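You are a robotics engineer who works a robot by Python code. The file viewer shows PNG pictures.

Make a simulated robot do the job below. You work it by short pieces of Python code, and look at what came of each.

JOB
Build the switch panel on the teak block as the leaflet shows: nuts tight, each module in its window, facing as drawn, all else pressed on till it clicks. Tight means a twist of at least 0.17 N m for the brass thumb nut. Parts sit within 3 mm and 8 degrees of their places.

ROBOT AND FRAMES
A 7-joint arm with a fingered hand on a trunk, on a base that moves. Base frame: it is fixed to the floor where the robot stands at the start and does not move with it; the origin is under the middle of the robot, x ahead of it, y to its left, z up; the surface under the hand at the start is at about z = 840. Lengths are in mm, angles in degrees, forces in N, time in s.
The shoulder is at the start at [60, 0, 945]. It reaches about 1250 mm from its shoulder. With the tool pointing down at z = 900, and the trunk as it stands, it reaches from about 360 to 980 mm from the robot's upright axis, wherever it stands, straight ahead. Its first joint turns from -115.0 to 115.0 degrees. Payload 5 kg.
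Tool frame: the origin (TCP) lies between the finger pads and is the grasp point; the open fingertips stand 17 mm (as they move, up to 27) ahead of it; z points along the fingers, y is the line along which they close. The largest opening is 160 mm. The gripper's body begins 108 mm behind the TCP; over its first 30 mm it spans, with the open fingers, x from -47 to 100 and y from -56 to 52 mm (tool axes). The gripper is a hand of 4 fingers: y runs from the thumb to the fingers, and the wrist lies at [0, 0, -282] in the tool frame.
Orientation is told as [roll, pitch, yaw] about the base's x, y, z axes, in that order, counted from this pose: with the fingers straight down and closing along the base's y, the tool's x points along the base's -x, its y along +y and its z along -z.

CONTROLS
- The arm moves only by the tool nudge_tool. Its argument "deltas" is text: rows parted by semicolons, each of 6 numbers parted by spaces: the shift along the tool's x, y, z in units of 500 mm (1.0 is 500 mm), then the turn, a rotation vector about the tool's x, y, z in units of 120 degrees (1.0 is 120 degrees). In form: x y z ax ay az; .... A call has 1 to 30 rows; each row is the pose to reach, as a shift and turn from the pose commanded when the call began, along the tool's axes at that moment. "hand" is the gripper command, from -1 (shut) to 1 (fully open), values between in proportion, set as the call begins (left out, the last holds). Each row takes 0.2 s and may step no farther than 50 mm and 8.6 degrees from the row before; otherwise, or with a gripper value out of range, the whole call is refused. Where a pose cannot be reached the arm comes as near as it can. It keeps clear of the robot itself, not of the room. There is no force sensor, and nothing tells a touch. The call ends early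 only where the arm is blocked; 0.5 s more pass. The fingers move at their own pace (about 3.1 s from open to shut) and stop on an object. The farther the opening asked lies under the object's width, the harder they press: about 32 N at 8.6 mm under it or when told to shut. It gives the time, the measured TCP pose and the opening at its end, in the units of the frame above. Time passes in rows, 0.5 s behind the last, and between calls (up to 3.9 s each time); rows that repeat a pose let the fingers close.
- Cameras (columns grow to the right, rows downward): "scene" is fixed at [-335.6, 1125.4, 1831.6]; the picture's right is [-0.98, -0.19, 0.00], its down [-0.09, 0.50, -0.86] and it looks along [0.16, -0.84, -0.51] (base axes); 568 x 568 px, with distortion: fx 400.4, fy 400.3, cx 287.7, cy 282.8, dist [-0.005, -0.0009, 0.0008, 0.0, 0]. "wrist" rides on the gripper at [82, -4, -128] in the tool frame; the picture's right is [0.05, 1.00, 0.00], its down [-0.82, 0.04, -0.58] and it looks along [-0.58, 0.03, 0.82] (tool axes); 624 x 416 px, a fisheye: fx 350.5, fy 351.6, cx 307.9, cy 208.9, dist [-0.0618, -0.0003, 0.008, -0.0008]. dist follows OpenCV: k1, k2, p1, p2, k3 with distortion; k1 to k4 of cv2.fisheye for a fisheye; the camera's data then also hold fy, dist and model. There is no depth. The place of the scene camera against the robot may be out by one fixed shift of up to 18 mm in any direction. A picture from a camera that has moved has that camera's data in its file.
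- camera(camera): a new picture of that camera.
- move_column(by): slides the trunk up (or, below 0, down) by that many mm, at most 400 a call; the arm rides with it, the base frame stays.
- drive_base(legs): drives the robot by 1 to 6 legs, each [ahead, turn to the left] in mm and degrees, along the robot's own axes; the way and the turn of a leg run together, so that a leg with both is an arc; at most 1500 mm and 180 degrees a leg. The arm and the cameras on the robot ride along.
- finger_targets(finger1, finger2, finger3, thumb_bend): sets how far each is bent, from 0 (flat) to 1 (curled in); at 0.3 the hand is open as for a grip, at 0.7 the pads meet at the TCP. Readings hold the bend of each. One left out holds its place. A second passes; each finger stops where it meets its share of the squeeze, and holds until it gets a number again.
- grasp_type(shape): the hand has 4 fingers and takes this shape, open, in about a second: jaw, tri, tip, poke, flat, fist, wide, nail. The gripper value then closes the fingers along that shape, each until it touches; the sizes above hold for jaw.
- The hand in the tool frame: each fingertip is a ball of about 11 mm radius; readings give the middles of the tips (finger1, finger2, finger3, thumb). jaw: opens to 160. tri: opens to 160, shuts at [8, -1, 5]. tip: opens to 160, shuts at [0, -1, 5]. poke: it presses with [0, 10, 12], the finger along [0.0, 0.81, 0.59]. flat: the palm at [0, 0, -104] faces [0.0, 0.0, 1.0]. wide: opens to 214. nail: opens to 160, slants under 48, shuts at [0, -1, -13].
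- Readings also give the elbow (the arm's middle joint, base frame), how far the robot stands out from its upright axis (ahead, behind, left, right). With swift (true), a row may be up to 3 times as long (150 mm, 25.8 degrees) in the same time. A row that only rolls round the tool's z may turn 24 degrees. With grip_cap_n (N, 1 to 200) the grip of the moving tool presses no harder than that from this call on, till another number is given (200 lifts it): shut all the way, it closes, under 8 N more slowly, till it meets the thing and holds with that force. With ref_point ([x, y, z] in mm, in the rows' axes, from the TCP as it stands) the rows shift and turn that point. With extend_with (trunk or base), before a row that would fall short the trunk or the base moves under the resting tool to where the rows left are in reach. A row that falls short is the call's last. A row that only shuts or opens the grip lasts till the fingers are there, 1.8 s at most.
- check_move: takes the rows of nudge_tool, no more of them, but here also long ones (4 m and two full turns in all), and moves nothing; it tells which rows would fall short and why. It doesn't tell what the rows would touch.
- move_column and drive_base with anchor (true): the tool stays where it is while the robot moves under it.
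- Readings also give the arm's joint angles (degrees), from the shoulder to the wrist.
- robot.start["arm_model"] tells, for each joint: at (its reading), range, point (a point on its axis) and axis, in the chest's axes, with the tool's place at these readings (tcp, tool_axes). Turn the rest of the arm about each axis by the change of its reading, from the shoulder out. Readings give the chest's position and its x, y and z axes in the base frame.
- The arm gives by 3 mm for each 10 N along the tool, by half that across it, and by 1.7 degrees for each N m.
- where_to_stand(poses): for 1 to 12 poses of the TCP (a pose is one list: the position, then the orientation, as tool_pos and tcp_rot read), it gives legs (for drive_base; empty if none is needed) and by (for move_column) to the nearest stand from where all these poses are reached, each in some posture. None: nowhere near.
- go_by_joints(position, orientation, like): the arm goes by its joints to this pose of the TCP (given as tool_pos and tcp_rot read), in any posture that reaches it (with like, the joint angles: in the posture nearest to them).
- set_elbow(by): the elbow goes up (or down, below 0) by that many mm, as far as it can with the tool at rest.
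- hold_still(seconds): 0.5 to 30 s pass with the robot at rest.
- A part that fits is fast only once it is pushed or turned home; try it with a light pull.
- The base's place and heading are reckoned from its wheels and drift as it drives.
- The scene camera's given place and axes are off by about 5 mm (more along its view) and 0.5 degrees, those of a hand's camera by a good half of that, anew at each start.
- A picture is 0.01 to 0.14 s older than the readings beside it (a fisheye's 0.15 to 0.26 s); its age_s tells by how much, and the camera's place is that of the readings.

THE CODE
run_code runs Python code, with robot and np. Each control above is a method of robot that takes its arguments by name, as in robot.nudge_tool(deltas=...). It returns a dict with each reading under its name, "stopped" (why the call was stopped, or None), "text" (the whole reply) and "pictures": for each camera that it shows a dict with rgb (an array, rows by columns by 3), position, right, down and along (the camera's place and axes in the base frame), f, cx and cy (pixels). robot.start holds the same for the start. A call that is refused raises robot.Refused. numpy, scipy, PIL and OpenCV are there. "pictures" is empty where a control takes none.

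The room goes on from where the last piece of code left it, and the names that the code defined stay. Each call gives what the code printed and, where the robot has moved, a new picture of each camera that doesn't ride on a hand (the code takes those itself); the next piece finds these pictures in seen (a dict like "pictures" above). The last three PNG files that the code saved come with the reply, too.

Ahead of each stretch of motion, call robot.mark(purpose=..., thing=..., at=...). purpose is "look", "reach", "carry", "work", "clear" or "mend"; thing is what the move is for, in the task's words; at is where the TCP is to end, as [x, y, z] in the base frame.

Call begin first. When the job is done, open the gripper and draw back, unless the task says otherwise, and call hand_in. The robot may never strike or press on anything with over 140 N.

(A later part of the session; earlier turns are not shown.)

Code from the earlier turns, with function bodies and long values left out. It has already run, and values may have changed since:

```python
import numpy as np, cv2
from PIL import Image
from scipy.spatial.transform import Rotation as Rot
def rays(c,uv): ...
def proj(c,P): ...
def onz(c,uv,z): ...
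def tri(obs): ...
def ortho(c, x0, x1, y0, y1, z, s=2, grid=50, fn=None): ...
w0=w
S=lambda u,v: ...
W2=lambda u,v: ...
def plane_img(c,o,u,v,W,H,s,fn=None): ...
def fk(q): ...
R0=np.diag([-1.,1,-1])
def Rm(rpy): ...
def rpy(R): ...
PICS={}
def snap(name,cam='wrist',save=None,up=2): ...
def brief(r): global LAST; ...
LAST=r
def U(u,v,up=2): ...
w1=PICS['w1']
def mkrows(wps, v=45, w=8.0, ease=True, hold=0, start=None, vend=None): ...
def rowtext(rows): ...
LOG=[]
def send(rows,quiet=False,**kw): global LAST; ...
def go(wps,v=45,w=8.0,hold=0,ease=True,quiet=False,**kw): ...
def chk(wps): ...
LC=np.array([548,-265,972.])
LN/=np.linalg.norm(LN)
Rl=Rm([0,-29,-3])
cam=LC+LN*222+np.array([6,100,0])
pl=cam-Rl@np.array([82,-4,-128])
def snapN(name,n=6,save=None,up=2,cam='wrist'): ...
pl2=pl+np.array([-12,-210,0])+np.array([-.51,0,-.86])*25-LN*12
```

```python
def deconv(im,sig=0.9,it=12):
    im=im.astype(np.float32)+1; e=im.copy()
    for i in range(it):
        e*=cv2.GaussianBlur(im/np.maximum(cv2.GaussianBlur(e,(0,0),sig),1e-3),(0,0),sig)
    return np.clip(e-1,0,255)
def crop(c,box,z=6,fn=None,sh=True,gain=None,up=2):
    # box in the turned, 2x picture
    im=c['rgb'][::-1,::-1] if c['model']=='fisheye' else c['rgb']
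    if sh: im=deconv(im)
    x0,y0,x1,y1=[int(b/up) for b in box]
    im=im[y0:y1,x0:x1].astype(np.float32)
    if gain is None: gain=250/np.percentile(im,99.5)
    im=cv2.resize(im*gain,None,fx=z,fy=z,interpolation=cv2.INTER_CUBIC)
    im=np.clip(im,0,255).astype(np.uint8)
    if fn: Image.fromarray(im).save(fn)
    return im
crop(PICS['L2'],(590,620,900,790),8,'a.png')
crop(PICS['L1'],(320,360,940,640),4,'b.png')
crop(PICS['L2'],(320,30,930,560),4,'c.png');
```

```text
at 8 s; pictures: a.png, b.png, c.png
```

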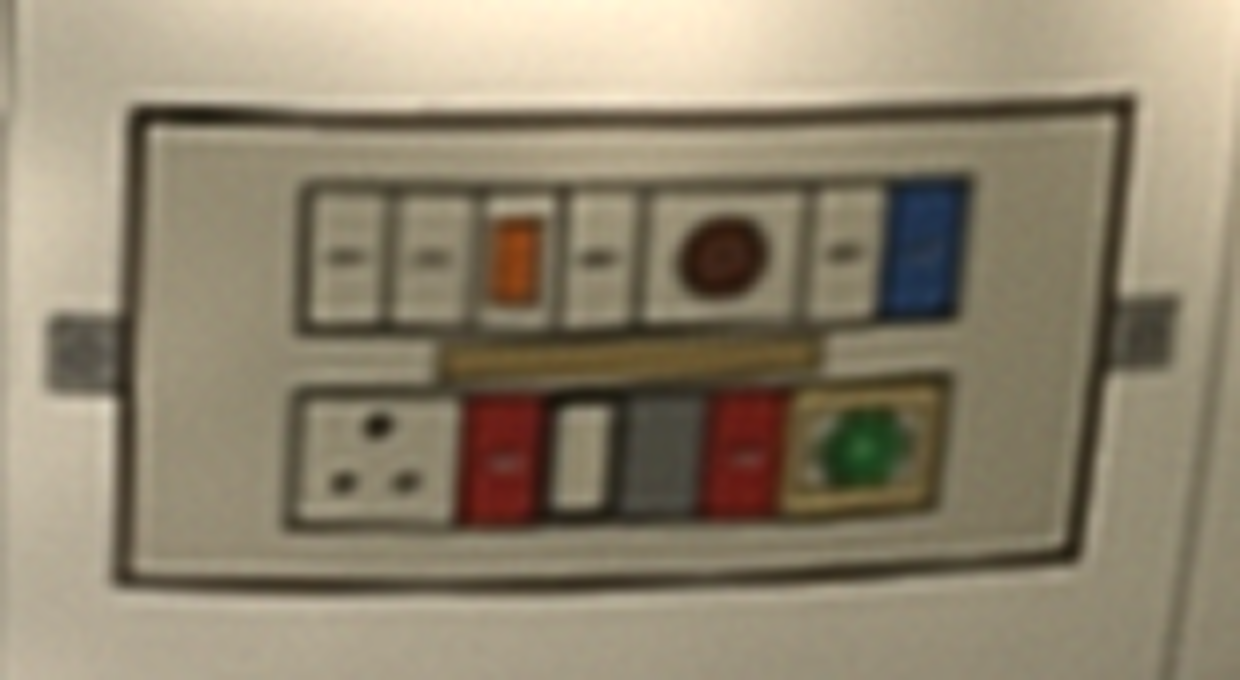

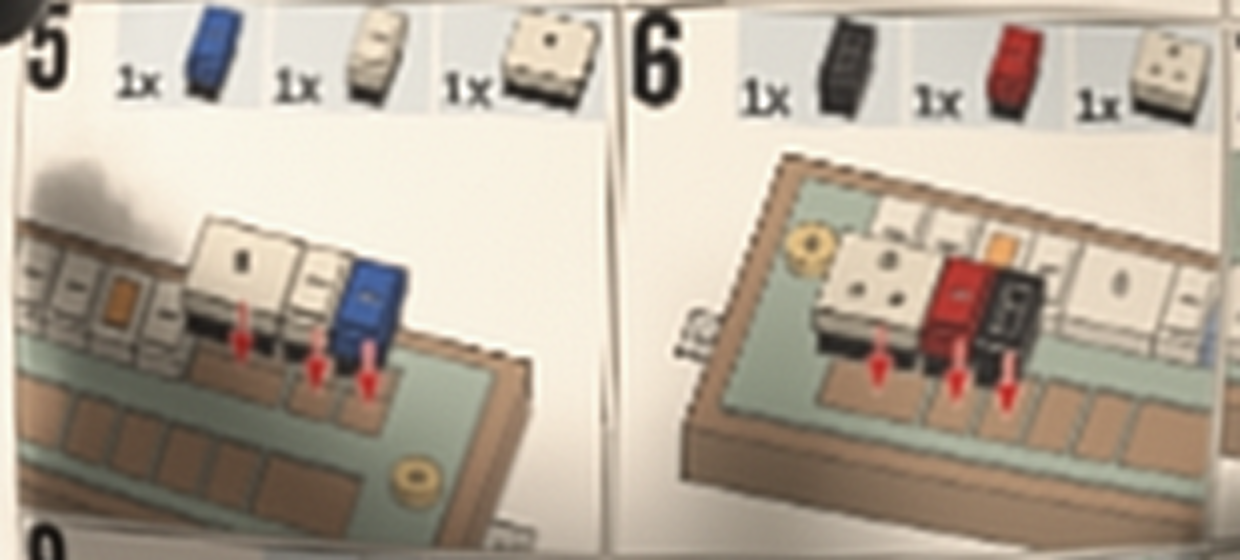

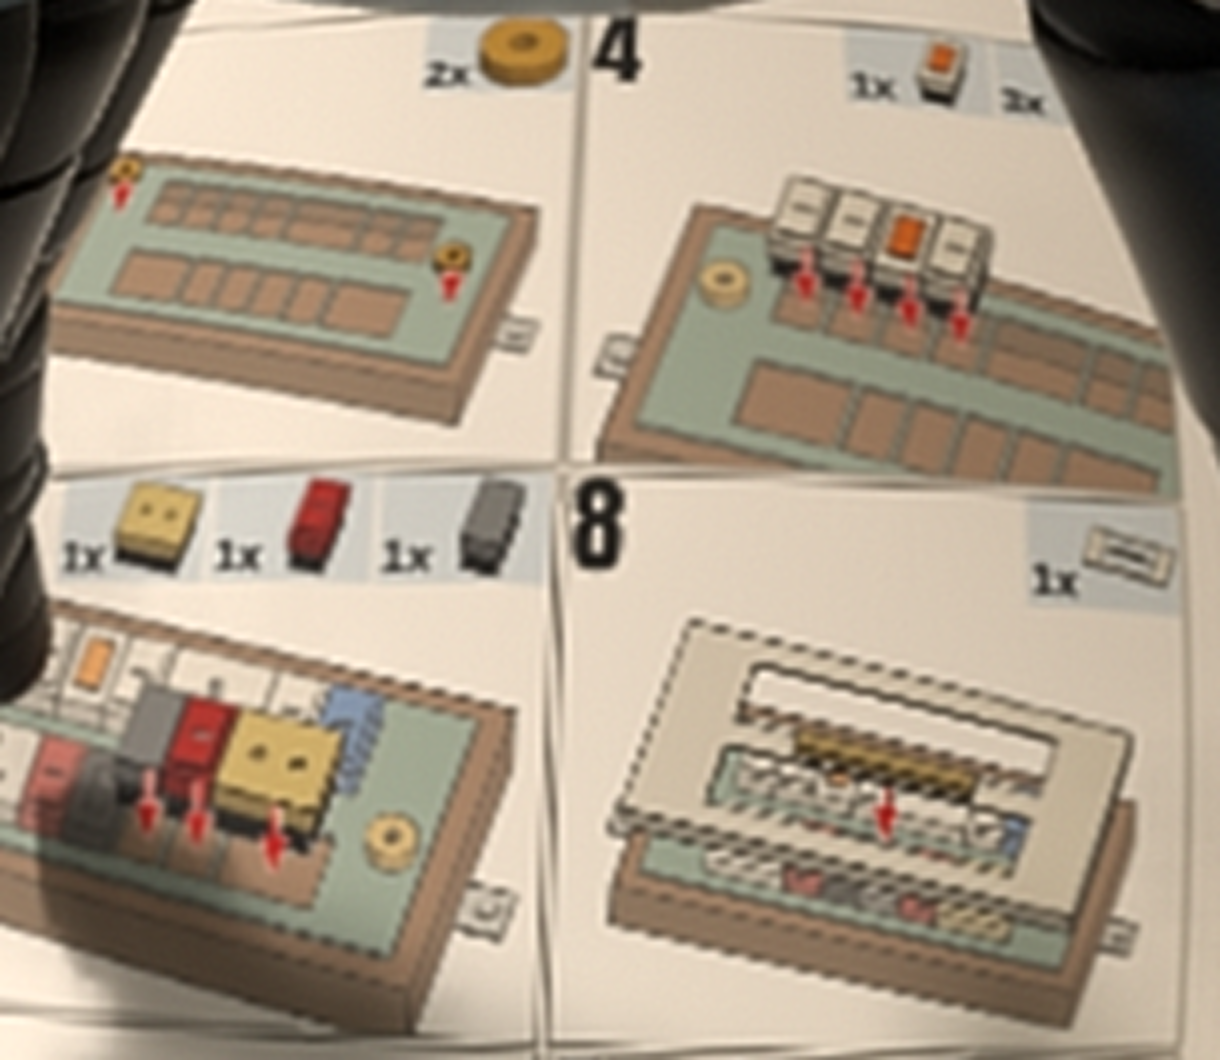

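```python
c=snapN('sc2',16,cam='scene')
crop(c,(70,270,170,370),11,'a.png',up=1,gain=1.8)
crop(PICS['w0'],(1050,150,1248,500),6,'b.png',gain=1.5)
crop(PICS['L1'],(320,620,940,832),4,'c.png');
```

```text
at 8 s; pictures: a.png, b.png, c.png
```

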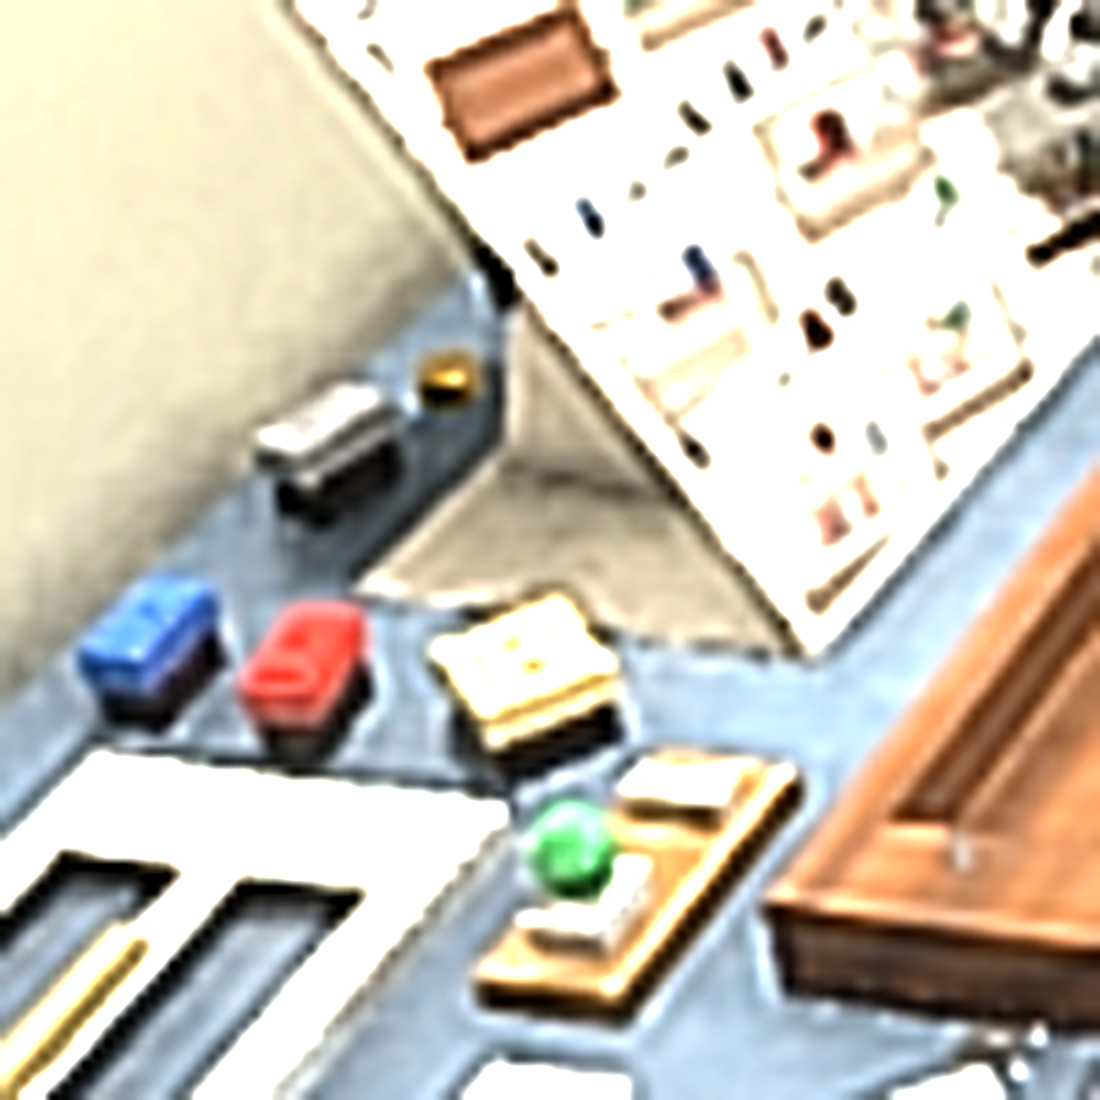

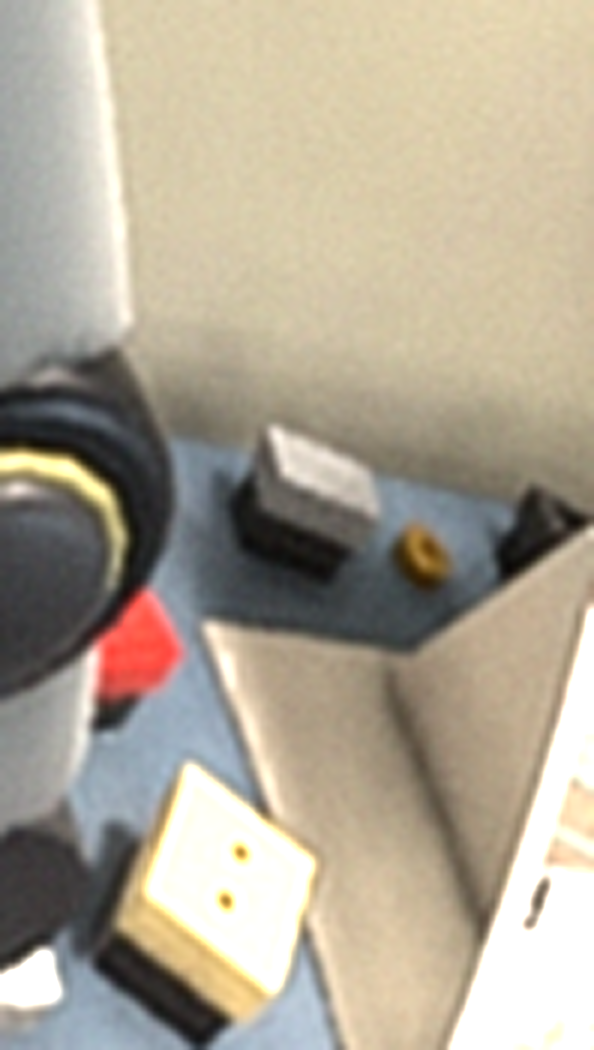

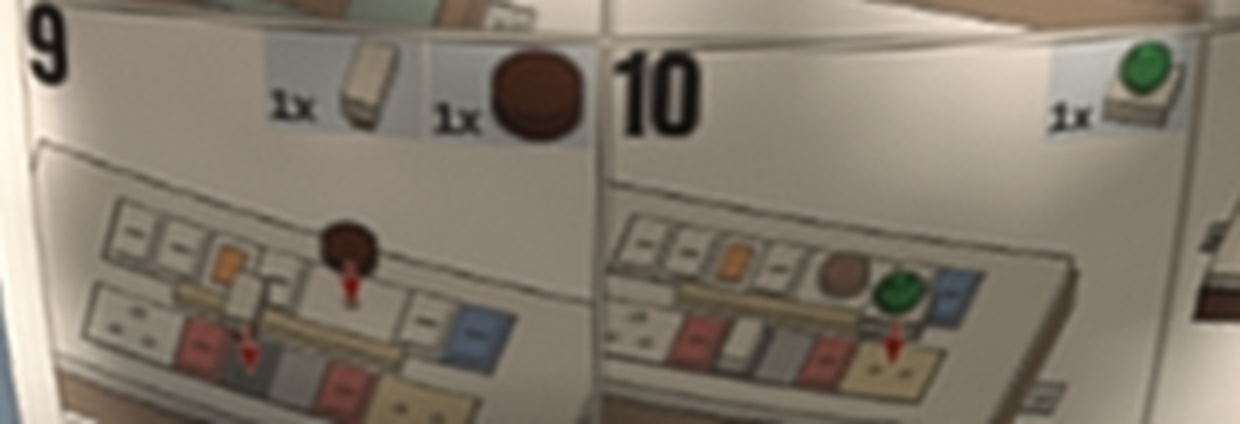

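```python
L1=PICS['L1'];L2=PICS['L2'];w2=PICS['w2'];sc2=PICS['sc2']
def line2d(c,uv):
    d=rays(c,uv); return c['position'][:2],d[:,:2]/np.linalg.norm(d[:,:2],axis=1)[:,None]
o1,d1=line2d(sc2,[(100,100),(124,200)]);o2,d2=line2d(L1,[U(1143,60),U(1143,110)])
print(d1,d2)
t=np.linalg.solve(np.c_[d1.mean(0),-d2.mean(0)],o2-o1); print('corner',o1+t[0]*d1.mean(0))
C=lambda u,v:(70+(u+.5)/11-.5,270+(v+.5)/11-.5)
def CW(u,v,box,z): return (623-(box[0]//2+(u+.5)/z-.5),415-(box[1]//2+(v+.5)/z-.5))
bx=(1050,150)
print('nut',onz(sc2,C(447,372),846),onz(w0,CW(425,550,bx,6),846))
print('grey',onz(sc2,C(325,420),871),onz(w0,CW(320,468,bx,6),871))
print('black',onz(w0,CW(545,505,bx,6),871))
print('stand',onz(w0,[CW(205,622,bx,6),CW(415,652,bx,6),CW(385,675,bx,6)],842))
print(onz(sc2,[(241,281),(150,445),(187,302),(213,307),(232,277),(205,275)],842))
crop(sc2,(140,250,260,370),9,'a.png',up=1,gain=1.3)
crop(w2,(1050,480,1248,832),6,'b.png',gain=1.2);
print(LAST['text'])
```

```text
[[ 0.56 -0.83]
 [ 0.55 -0.83]] [[ 0.74 -0.67]
 [ 0.74 -0.67]]
corner [ 767.82 -522.46]
nut [[ 712.08 -180.97  846.  ]] [[ 714.07 -188.1   846.  ]]
grey [[ 713.25 -108.66  871.  ]] [[ 717.43 -113.41  871.  ]]
black [[ 722.24 -249.35  871.  ]]
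stand [[ 671.22  -52.58  842.  ]
 [ 669.63 -157.5   842.  ]
 [ 658.09 -134.07  842.  ]]
[[ 199.24 -482.99  842.  ]
 [ 192.84  461.47  842.  ]
 [ 384.14 -259.89  842.  ]
 [ 256.17 -243.59  842.  ]
 [ 254.15 -512.38  842.  ]
 [ 392.86 -506.68  842.  ]]
clock: 7.9
tool_pos: [483.3, -366.6, 983.1]
tcp_rot: [0.0, -29.0, -2.9]
gripper_width: 159.9
shape: jaw
bend: [0.3, 0.3, 0.3, 0.3]
fingertips: [[29.6, 89.7, 6.1], [-0.4, 89.9, 5.1], [-30.3, 90.1, 6.6], [-0.1, -91.5, 4.2]]
joint angles: [28.3, 14.2, -11.4, 105.7, 30.7, 40.4, -146.2]
elbow: [27.2, -86.5, 1419.1]
joints allow a turn about the tool's z of: [340.0, 0.0]
trunk travel left (down, up): [-300.0, 690.0]
robot x, y, heading: [-176.1, -0.4, -0.2]
stands out: [705.0, 310.0, 350.0, 474.0]
chest position: [-170.8, 1.1, 944.3]
chest axes: [[1.0, -0.0031, 0.0], [0.0031, 1.0, -0.0001], [0.0, 0.0001, 1.0]]
at 8 s; pictures: a.png, b.png
```

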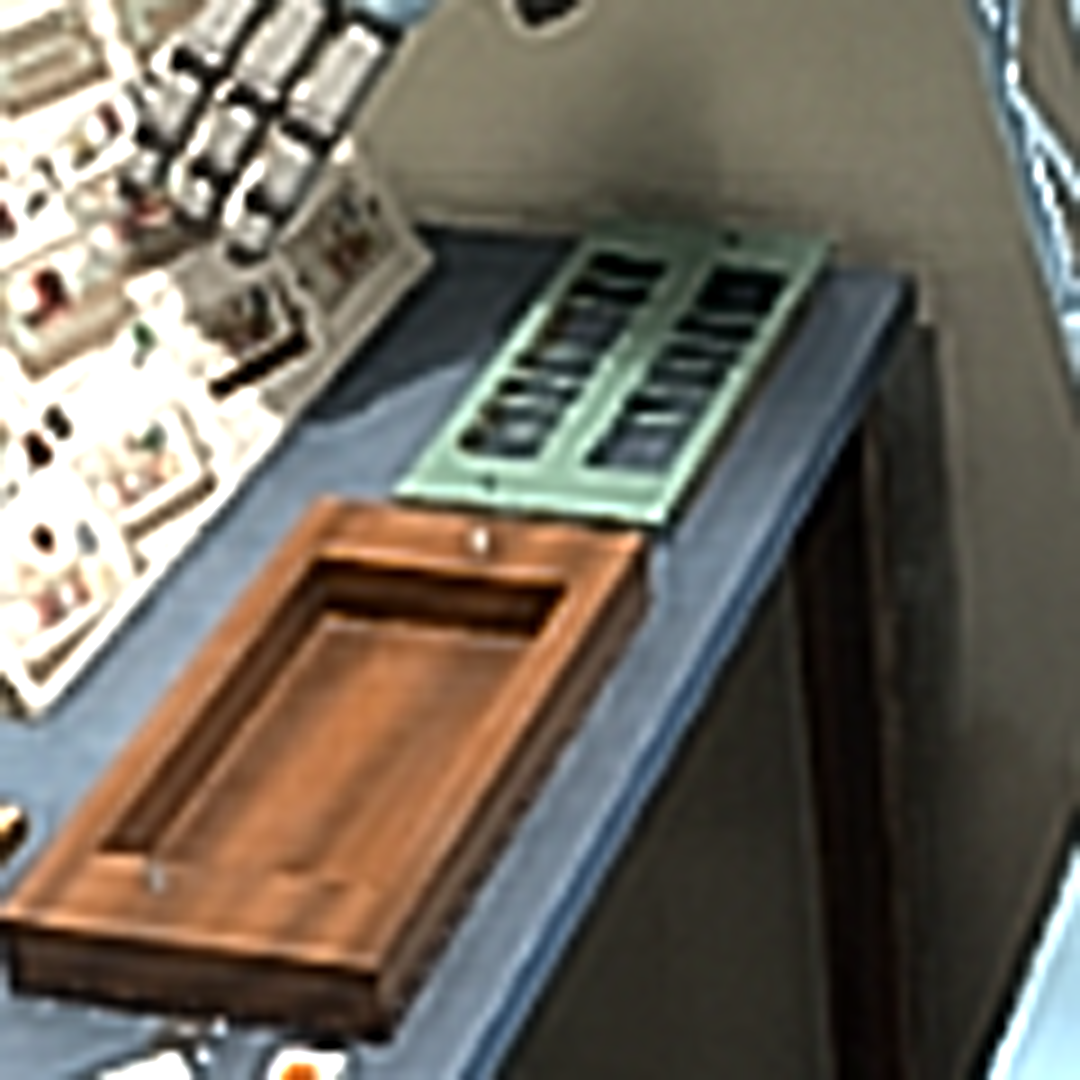

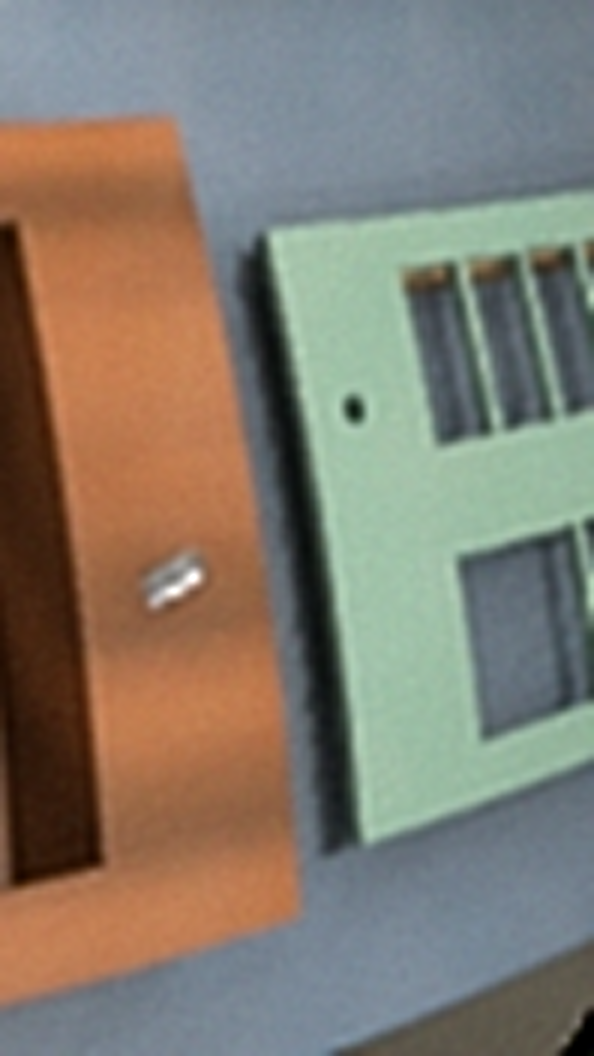

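```python
def gam(c,fn,g=0.5,z=2):
    im=c['rgb'][::-1,::-1] if c['model']=='fisheye' else c['rgb']
    im=(255*(im/255.)**g).astype(np.uint8)
    Image.fromarray(cv2.resize(im,None,fx=z,fy=z,interpolation=cv2.INTER_CUBIC)).save(fn)
gam(w0,'a.png');gam(w1,'b.png');gam(sc2,'c.png')
```

```text
at 8 s; pictures: a.png, b.png, c.png
```

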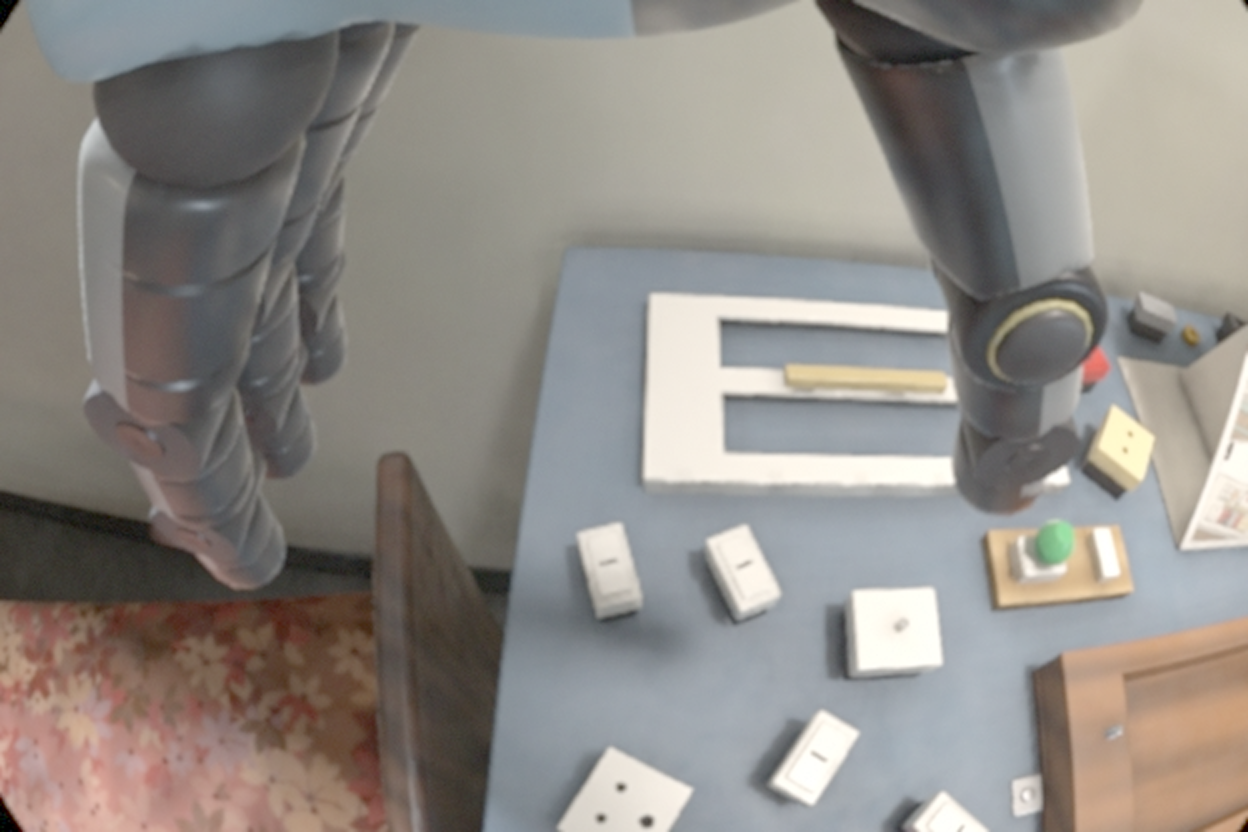

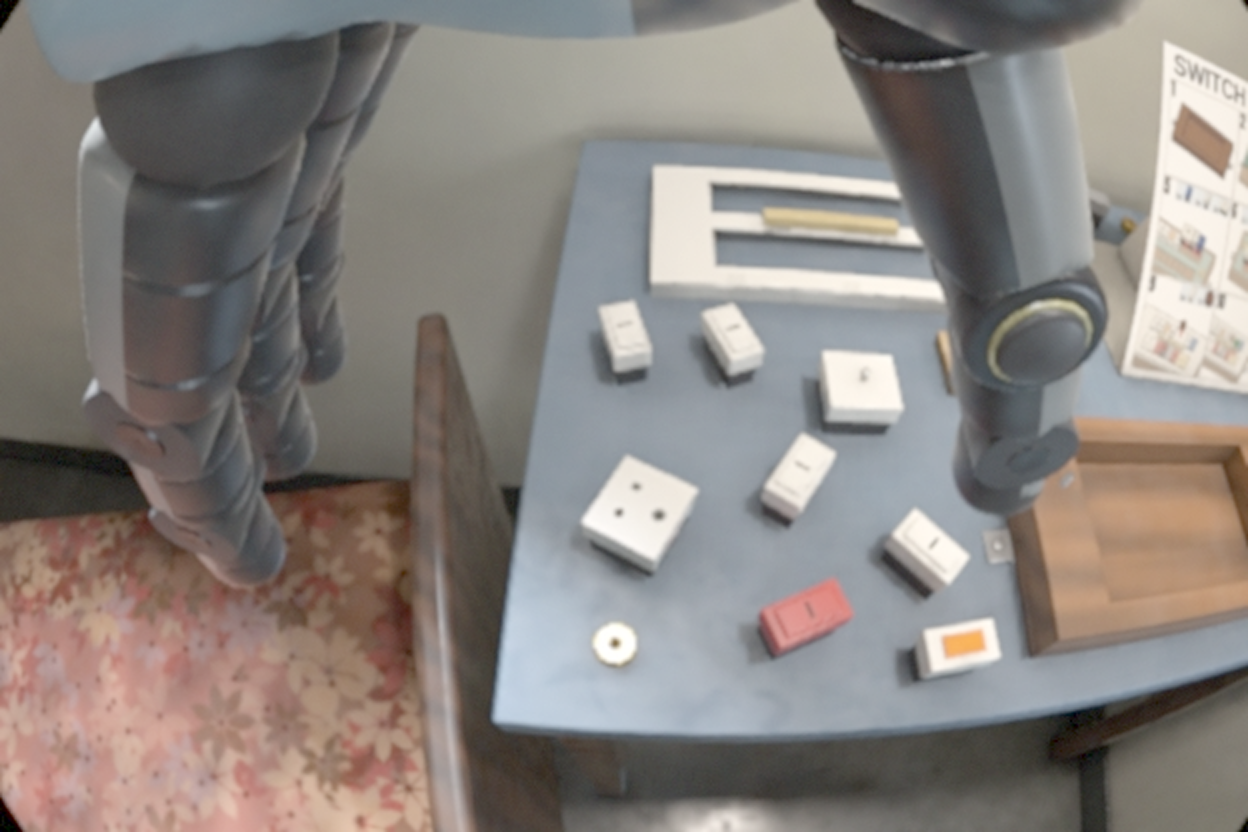

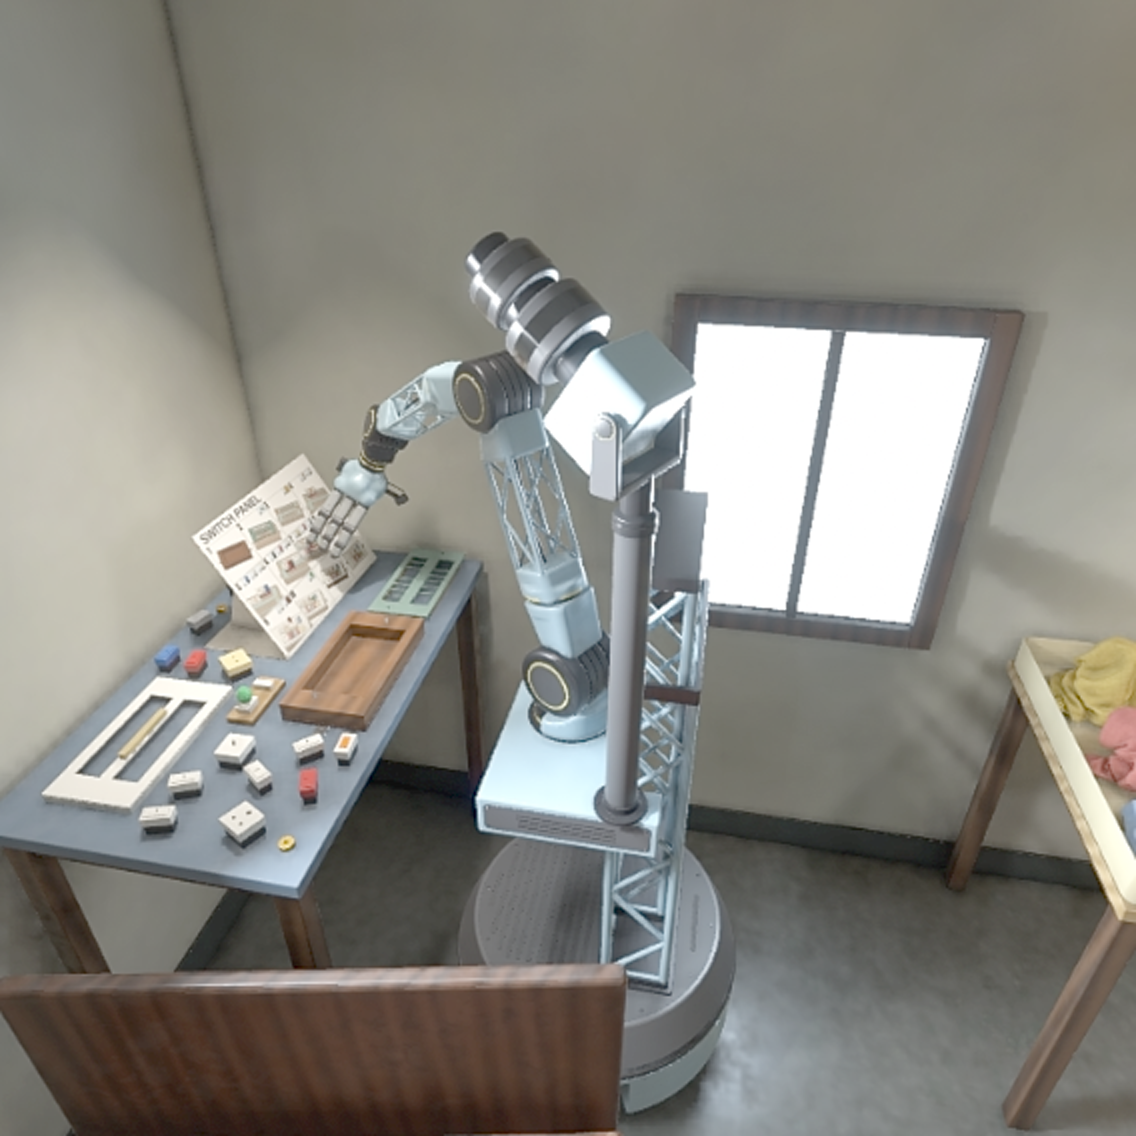

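```python
S2=lambda u,v:(u/2-.25,v/2-.25)
print(onz(sc2,[S2(205,968),S2(250,895),S2(372,783),S2(470,796),S2(690,828),S2(945,868),S2(1100,887)],0))
print(onz(w0,[U(500,594),U(330,574),U(10,510)],0))
print(onz(w1,[U(1082,760),U(1082,830),U(40,463)],0))
```

```text
[[  766.52   143.33     0.  ]
 [  767.39   -65.58    -0.  ]
 [  609.16  -501.29     0.  ]
 [  297.43  -506.56     0.  ]
 [ -362.74  -507.11     0.  ]
 [-1058.83  -497.09     0.  ]
 [-1455.39  -509.11     0.  ]]
[[ 757.08  636.64    0.  ]
 [ 758.51  995.45    0.  ]
 [ 754.93 2168.1     0.  ]]
[[ 206.92 -532.43    0.  ]
 [  53.97 -522.99    0.  ]
 [ 755.82 2104.23    0.  ]]
at 8 s; pictures: none, as the robot has not moved
```

```python
robot.mark(purpose='reach',thing='green grid',at=[322,-375,860])
go([([322,-235,1000],[0,0,-90])],v=40,w=8.3)
snapN('g1',6,save='a.png')
print(LAST['text'])
```

```text
t 10.9 pos [320.2, -234.0, 998.2] rot [0.2, 0.0, -90.2] err [-1.8  1.  -1.8] [-0.  -0.2 -0.2] w 159.9 stop None
clock: 10.9
tool_pos: [320.2, -234.0, 998.2]
tcp_rot: [0.2, 0.0, -90.2]
gripper_width: 159.9
shape: jaw
bend: [0.3, 0.3, 0.3, 0.3]
fingertips: [[29.6, 89.7, 6.1], [-0.4, 89.9, 5.1], [-30.3, 90.1, 6.6], [-0.1, -91.5, 4.2]]
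joint angles: [7.9, 1.9, -21.0, 114.1, 0.8, 64.1, -29.2]
elbow: [-54.5, -25.9, 1445.2]
joints allow a turn about the tool's z of: [200.0, -140.0]
trunk travel left (down, up): [-300.0, 690.0]
robot x, y, heading: [-176.1, -0.4, -0.2]
stands out: [596.0, 310.0, 350.0, 350.0]
chest position: [-170.9, 1.0, 944.3]
chest axes: [[1.0, -0.0032, 0.0001], [0.0032, 1.0, 0.0], [-0.0001, 0.0, 1.0]]
at 11 s; pictures: scene, a.png
```

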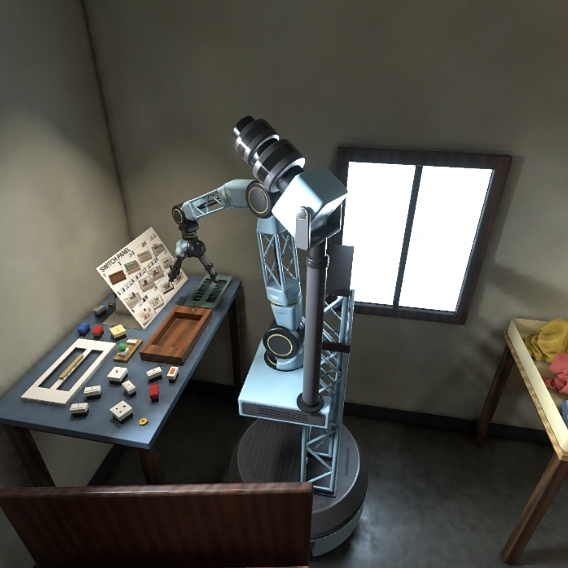

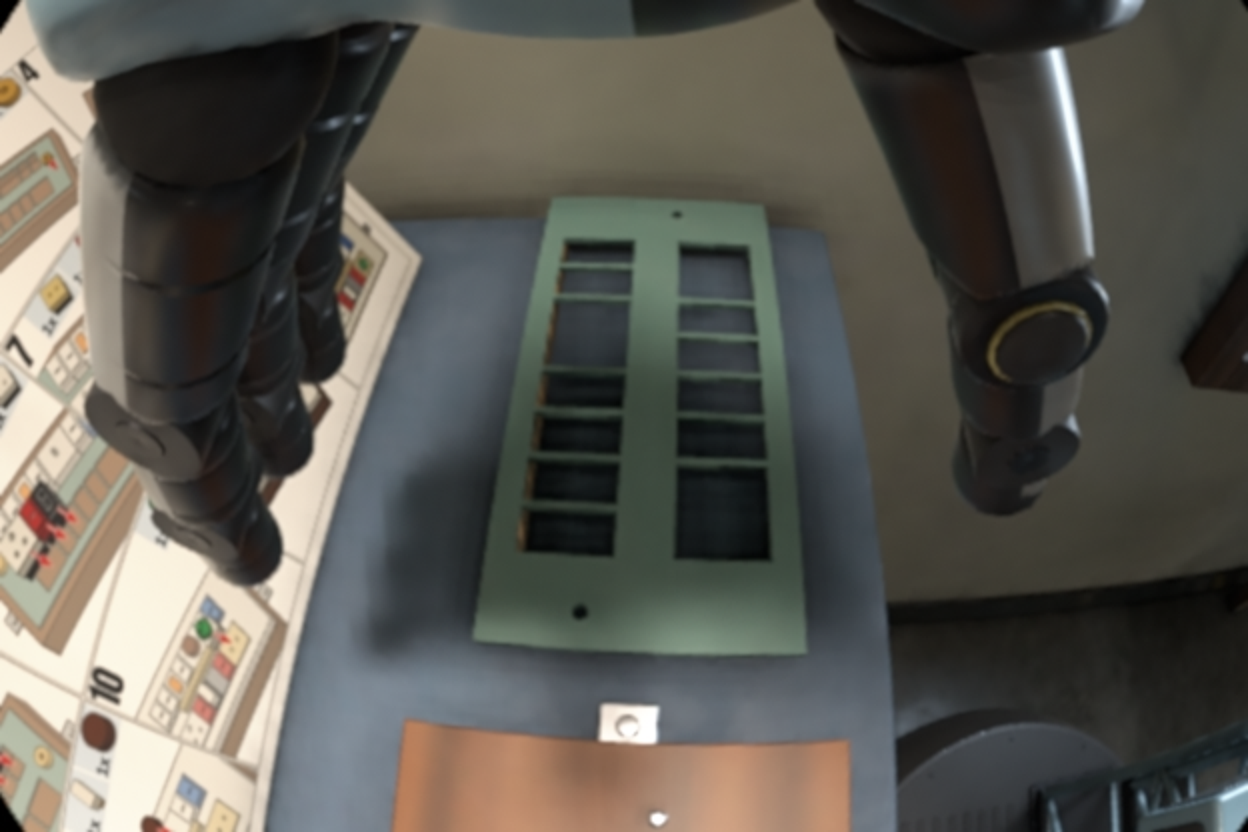

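```python
w0.update({k:robot.start[k] for k in ('tool_pos','tcp_rot','fingertips')})
for n in ['w0','w1','w2','L1','L2','g1']:
    c=PICS[n]; R=Rm(c['tcp_rot'])
    print(n,R.T@(c['position']-c['tool_pos']),np.round(np.degrees(Rot.from_matrix(R.T@np.array([c['right'],c['down'],c['along']]).T).as_rotvec()),2))
g1=PICS['g1']
crop(g1,(440,180,840,680),4,'a.png')
crop(g1,(380,680,880,832),5,'b.png')
crop(w2,(500,490,1248,832),3,'c.png');
```

```text
w0 [  80.92   -4.46 -128.15] [-28.32 -26.74  84.04]
w1 [  81.68   -5.41 -127.39] [-28.3  -26.68  84.11]
w2 [  81.12   -2.48 -126.87] [-27.93 -26.79  84.01]
L1 [  80.17   -4.49 -127.99] [-28.11 -26.75  84.01]
L2 [  80.08   -4.08 -127.51] [-28.08 -26.58  84.02]
g1 [  81.19   -2.53 -128.71] [-28.03 -26.78  84.  ]
at 11 s; pictures: a.png, b.png, c.png
```

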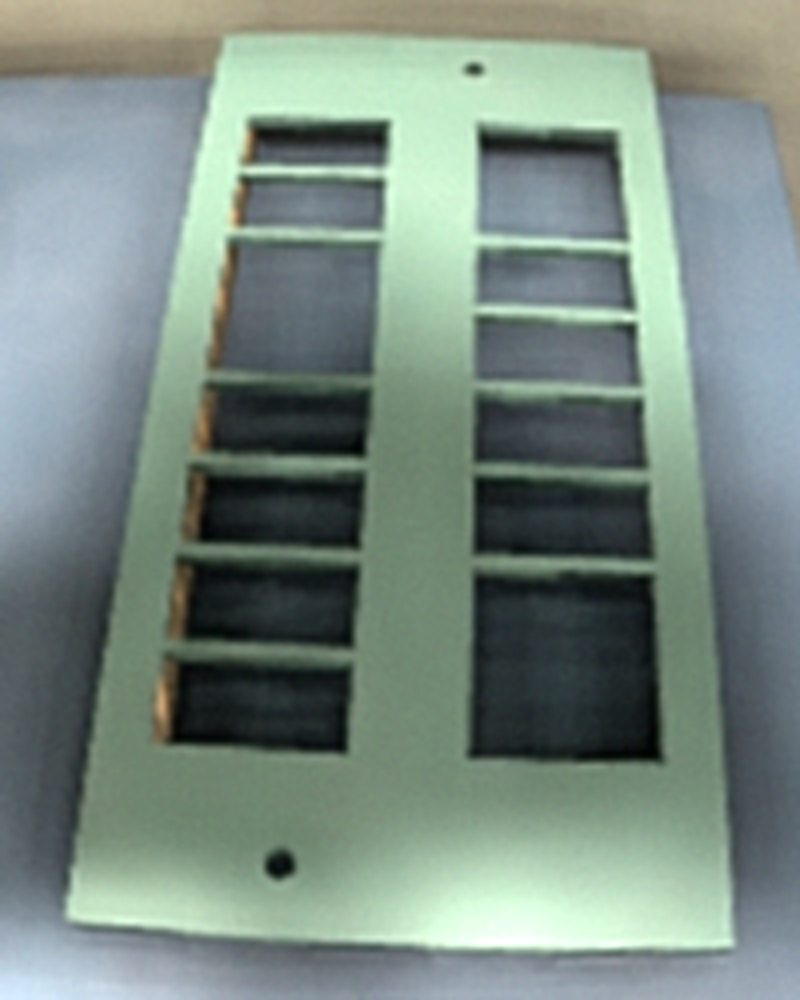

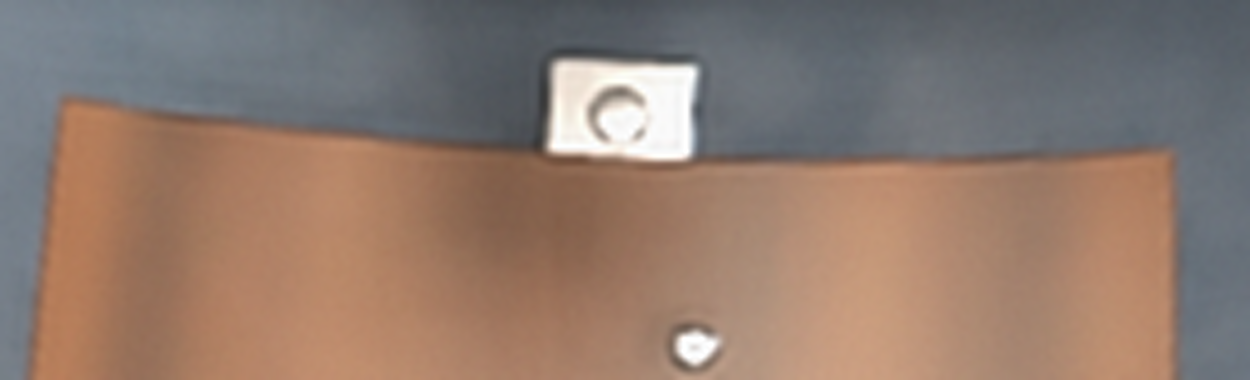

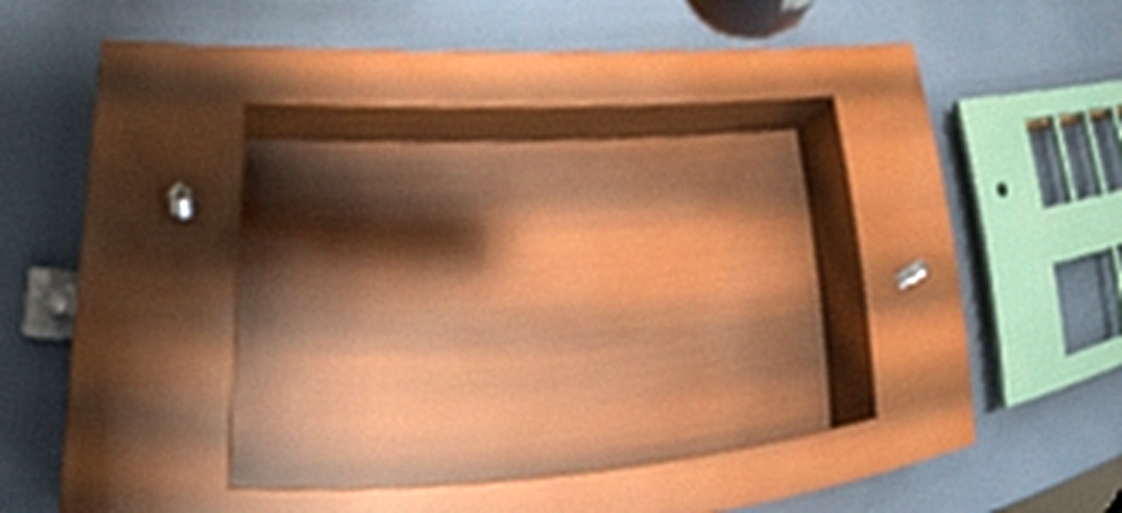

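```python
def camR(c): 
    return Rot.from_matrix(np.array([c['right'],c['down'],c['along']]).T).as_matrix()
for n,l in zip(['w2','L1','L2','g1'],LOG):
    c=PICS[n]; R=l[2]
    print(n,R.T@(c['position']-l[1]),np.degrees(Rot.from_matrix(R.T@camR(c)).as_rotvec()))
for n in ['w0','w1']:
    c=PICS[n]; print(n,c['position'],np.degrees(Rot.from_matrix(R0.T@camR(c)).as_rotvec()))
for n in ['w0','w1','w2','L1','L2','g1']:
    c=PICS[n]
    if n=='w0': q=robot.start['joint angles']
    else: q=c['joint angles']
    p,R,_=fk(q); print(n,np.array(c['tool_pos'])-p,rpy(R),c['tcp_rot'])
for i in range(3):
    c=robot.camera(camera='wrist')['pictures']['wrist']; print(c['position'],c['right'],c['age_s'])
```

```text
w2 [  81.9   -1.3 -127.8] [-28.07 -26.53  84.21]
L1 [  82.48   -5.28 -126.56] [-28.08 -26.61  83.96]
L2 [  80.61   -3.36 -125.31] [-28.14 -26.52  83.95]
g1 [  82.2   -4.5 -126.9] [-28.15 -26.7   84.25]
w0 [ 318.6  369.7 1222.8] [-28.14 -26.77  84.12]
w1 [ 146.8  368.  1222.6] [-28.19 -26.82  84.28]
w0 [ -0.12   0.57 945.41] [ 0.02  0.06 -0.04] [-0.1, 0.1, -0.1]
w1 [-170.92   -0.33  946.11] [ 0.02  0.06 -0.04] [-0.1, 0.0, -0.2]
w2 [-171.03   -1.76  945.88] [0.23 0.07 0.09] [0.3, 0.1, -0.1]
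L1 [-173.89   -1.14  944.15] [ -0.02 -28.89  -2.72] [0.0, -28.9, -2.9]
L2 [-172.7    -0.64  946.29] [  0.09 -28.85  -2.75] [0.0, -29.0, -2.9]
g1 [-172.81    0.31  944.46] [  0.05   0.03 -90.03] [0.2, 0.0, -90.2]
[ 317.5 -152.8 1126.9] [1.   0.05 0.  ] 0.19
[ 317.5 -152.8 1126.9] [1.   0.05 0.  ] 0.19
[ 317.5 -152.8 1126.9] [1.   0.05 0.  ] 0.19
at 11 s; pictures: none, as the robot has not moved
```

```python
def CB(u,v,x0,y0,z): return (623-(x0//2+(u+.5)/z-.5),415-(y0//2+(v+.5)/z-.5))
A_=lambda u,v:CB(u,v,440,180,4); B_=lambda u,v:CB(u,v,380,680,5); C_=lambda u,v:CB(u,v,500,490,3); D_=lambda u,v:CB(u,v,1050,480,6)
print('blk FR',tri([(g1,B_(64,97)),(w2,D_(177,119))]))
print('blk NR',tri([(g1,B_(1174,150)),(w2,D_(299,913))]))
print('blk FL',tri([(w0,W2(186,178)),(w2,C_(103,41))]))
print('stud R top',tri([(g1,B_(693,345)),(w2,D_(198,566))]))
print('stud R base',onz(w2,D_(152,597),869))
print('stud L',onz(w2,C_(183,212),869),onz(w2,C_(178,192),880))
print('grid FL',tri([(g1,A_(66,920)),(w2,D_(268,232))]))
print('grid NL',tri([(g1,A_(735,947)),(w2,D_(365,843))]))
print('grid hole',tri([(g1,A_(280,863)),(w2,D_(353,408))]))
print('grid win',tri([(g1,A_(662,762)),(w2,D_(483,741))]))
zz=855
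print(onz(g1,[A_(66,920),A_(735,947),A_(226,35),A_(650,50),A_(280,863),A_(474,68),A_(152,743),A_(348,752),A_(470,758),A_(662,762),A_(249,119),A_(391,121),A_(478,124),A_(618,130)],zz))
print(onz(w2,[C_(246,104),C_(833,96),C_(876,417),C_(229,489)],869))
print(onz(w1,[U(1064,641),U(1036,655)],869))
```

```text
blk FR (array([ 402.44, -187.73,  879.91]), [array([1.1, 0.2]), array([-0. , -0.6])])
blk NR (array([ 242.09, -187.1 ,  880.66]), [array([ 1.3, -0.5]), array([-0.4, -0.6])])
blk FL (array([404.32, 122.3 , 877.02]), [array([ 0. , -0.1]), array([-0. ,  0.2])])
stud R top (array([ 310.23, -159.33,  892.69]), [array([ 0.8, -0.1]), array([-0.1, -0.4])])
stud R base [[ 311.21 -166.09  869.  ]]
stud L [[349.82  93.31 869.  ]] [[352.78  94.82 880.  ]]
grid FL (array([ 386.31, -228.39,  856.79]), [array([0.9, 0.1]), array([-0. , -0.5])])
grid NL (array([ 251.35, -227.77,  858.41]), [array([ 0.9, -0.3]), array([-0.3, -0.4])])
grid hole (array([ 344.04, -244.47,  856.39]), [array([ 1.3, -0.1]), array([-0.2, -0.7])])
grid win (array([ 264.72, -269.22,  858.41]), [array([0.2, 0. ]), array([-0. , -0.1])])
[[ 386.05 -228.82  855.  ]
 [ 249.81 -228.97  855.  ]
 [ 385.31 -510.76  855.  ]
 [ 249.34 -511.15  855.  ]
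 [ 343.17 -245.07  855.  ]
 [ 306.01 -496.36  855.  ]
 [ 372.73 -270.28  855.  ]
 [ 330.79 -270.86  855.  ]
 [ 305.06 -270.61  855.  ]
 [ 263.93 -270.67  855.  ]
 [ 372.85 -468.73  855.  ]
 [ 330.57 -469.22  855.  ]
 [ 304.81 -469.34  855.  ]
 [ 262.91 -470.    855.  ]]
[[ 387.68   75.    869.  ]
 [ 388.33 -147.82  869.  ]
 [ 263.05 -147.72  869.  ]
 [ 261.95   75.38  869.  ]]
[[241.59 111.3  869.  ]
 [235.14 134.69 869.  ]]
at 11 s; pictures: none, as the robot has not moved
```

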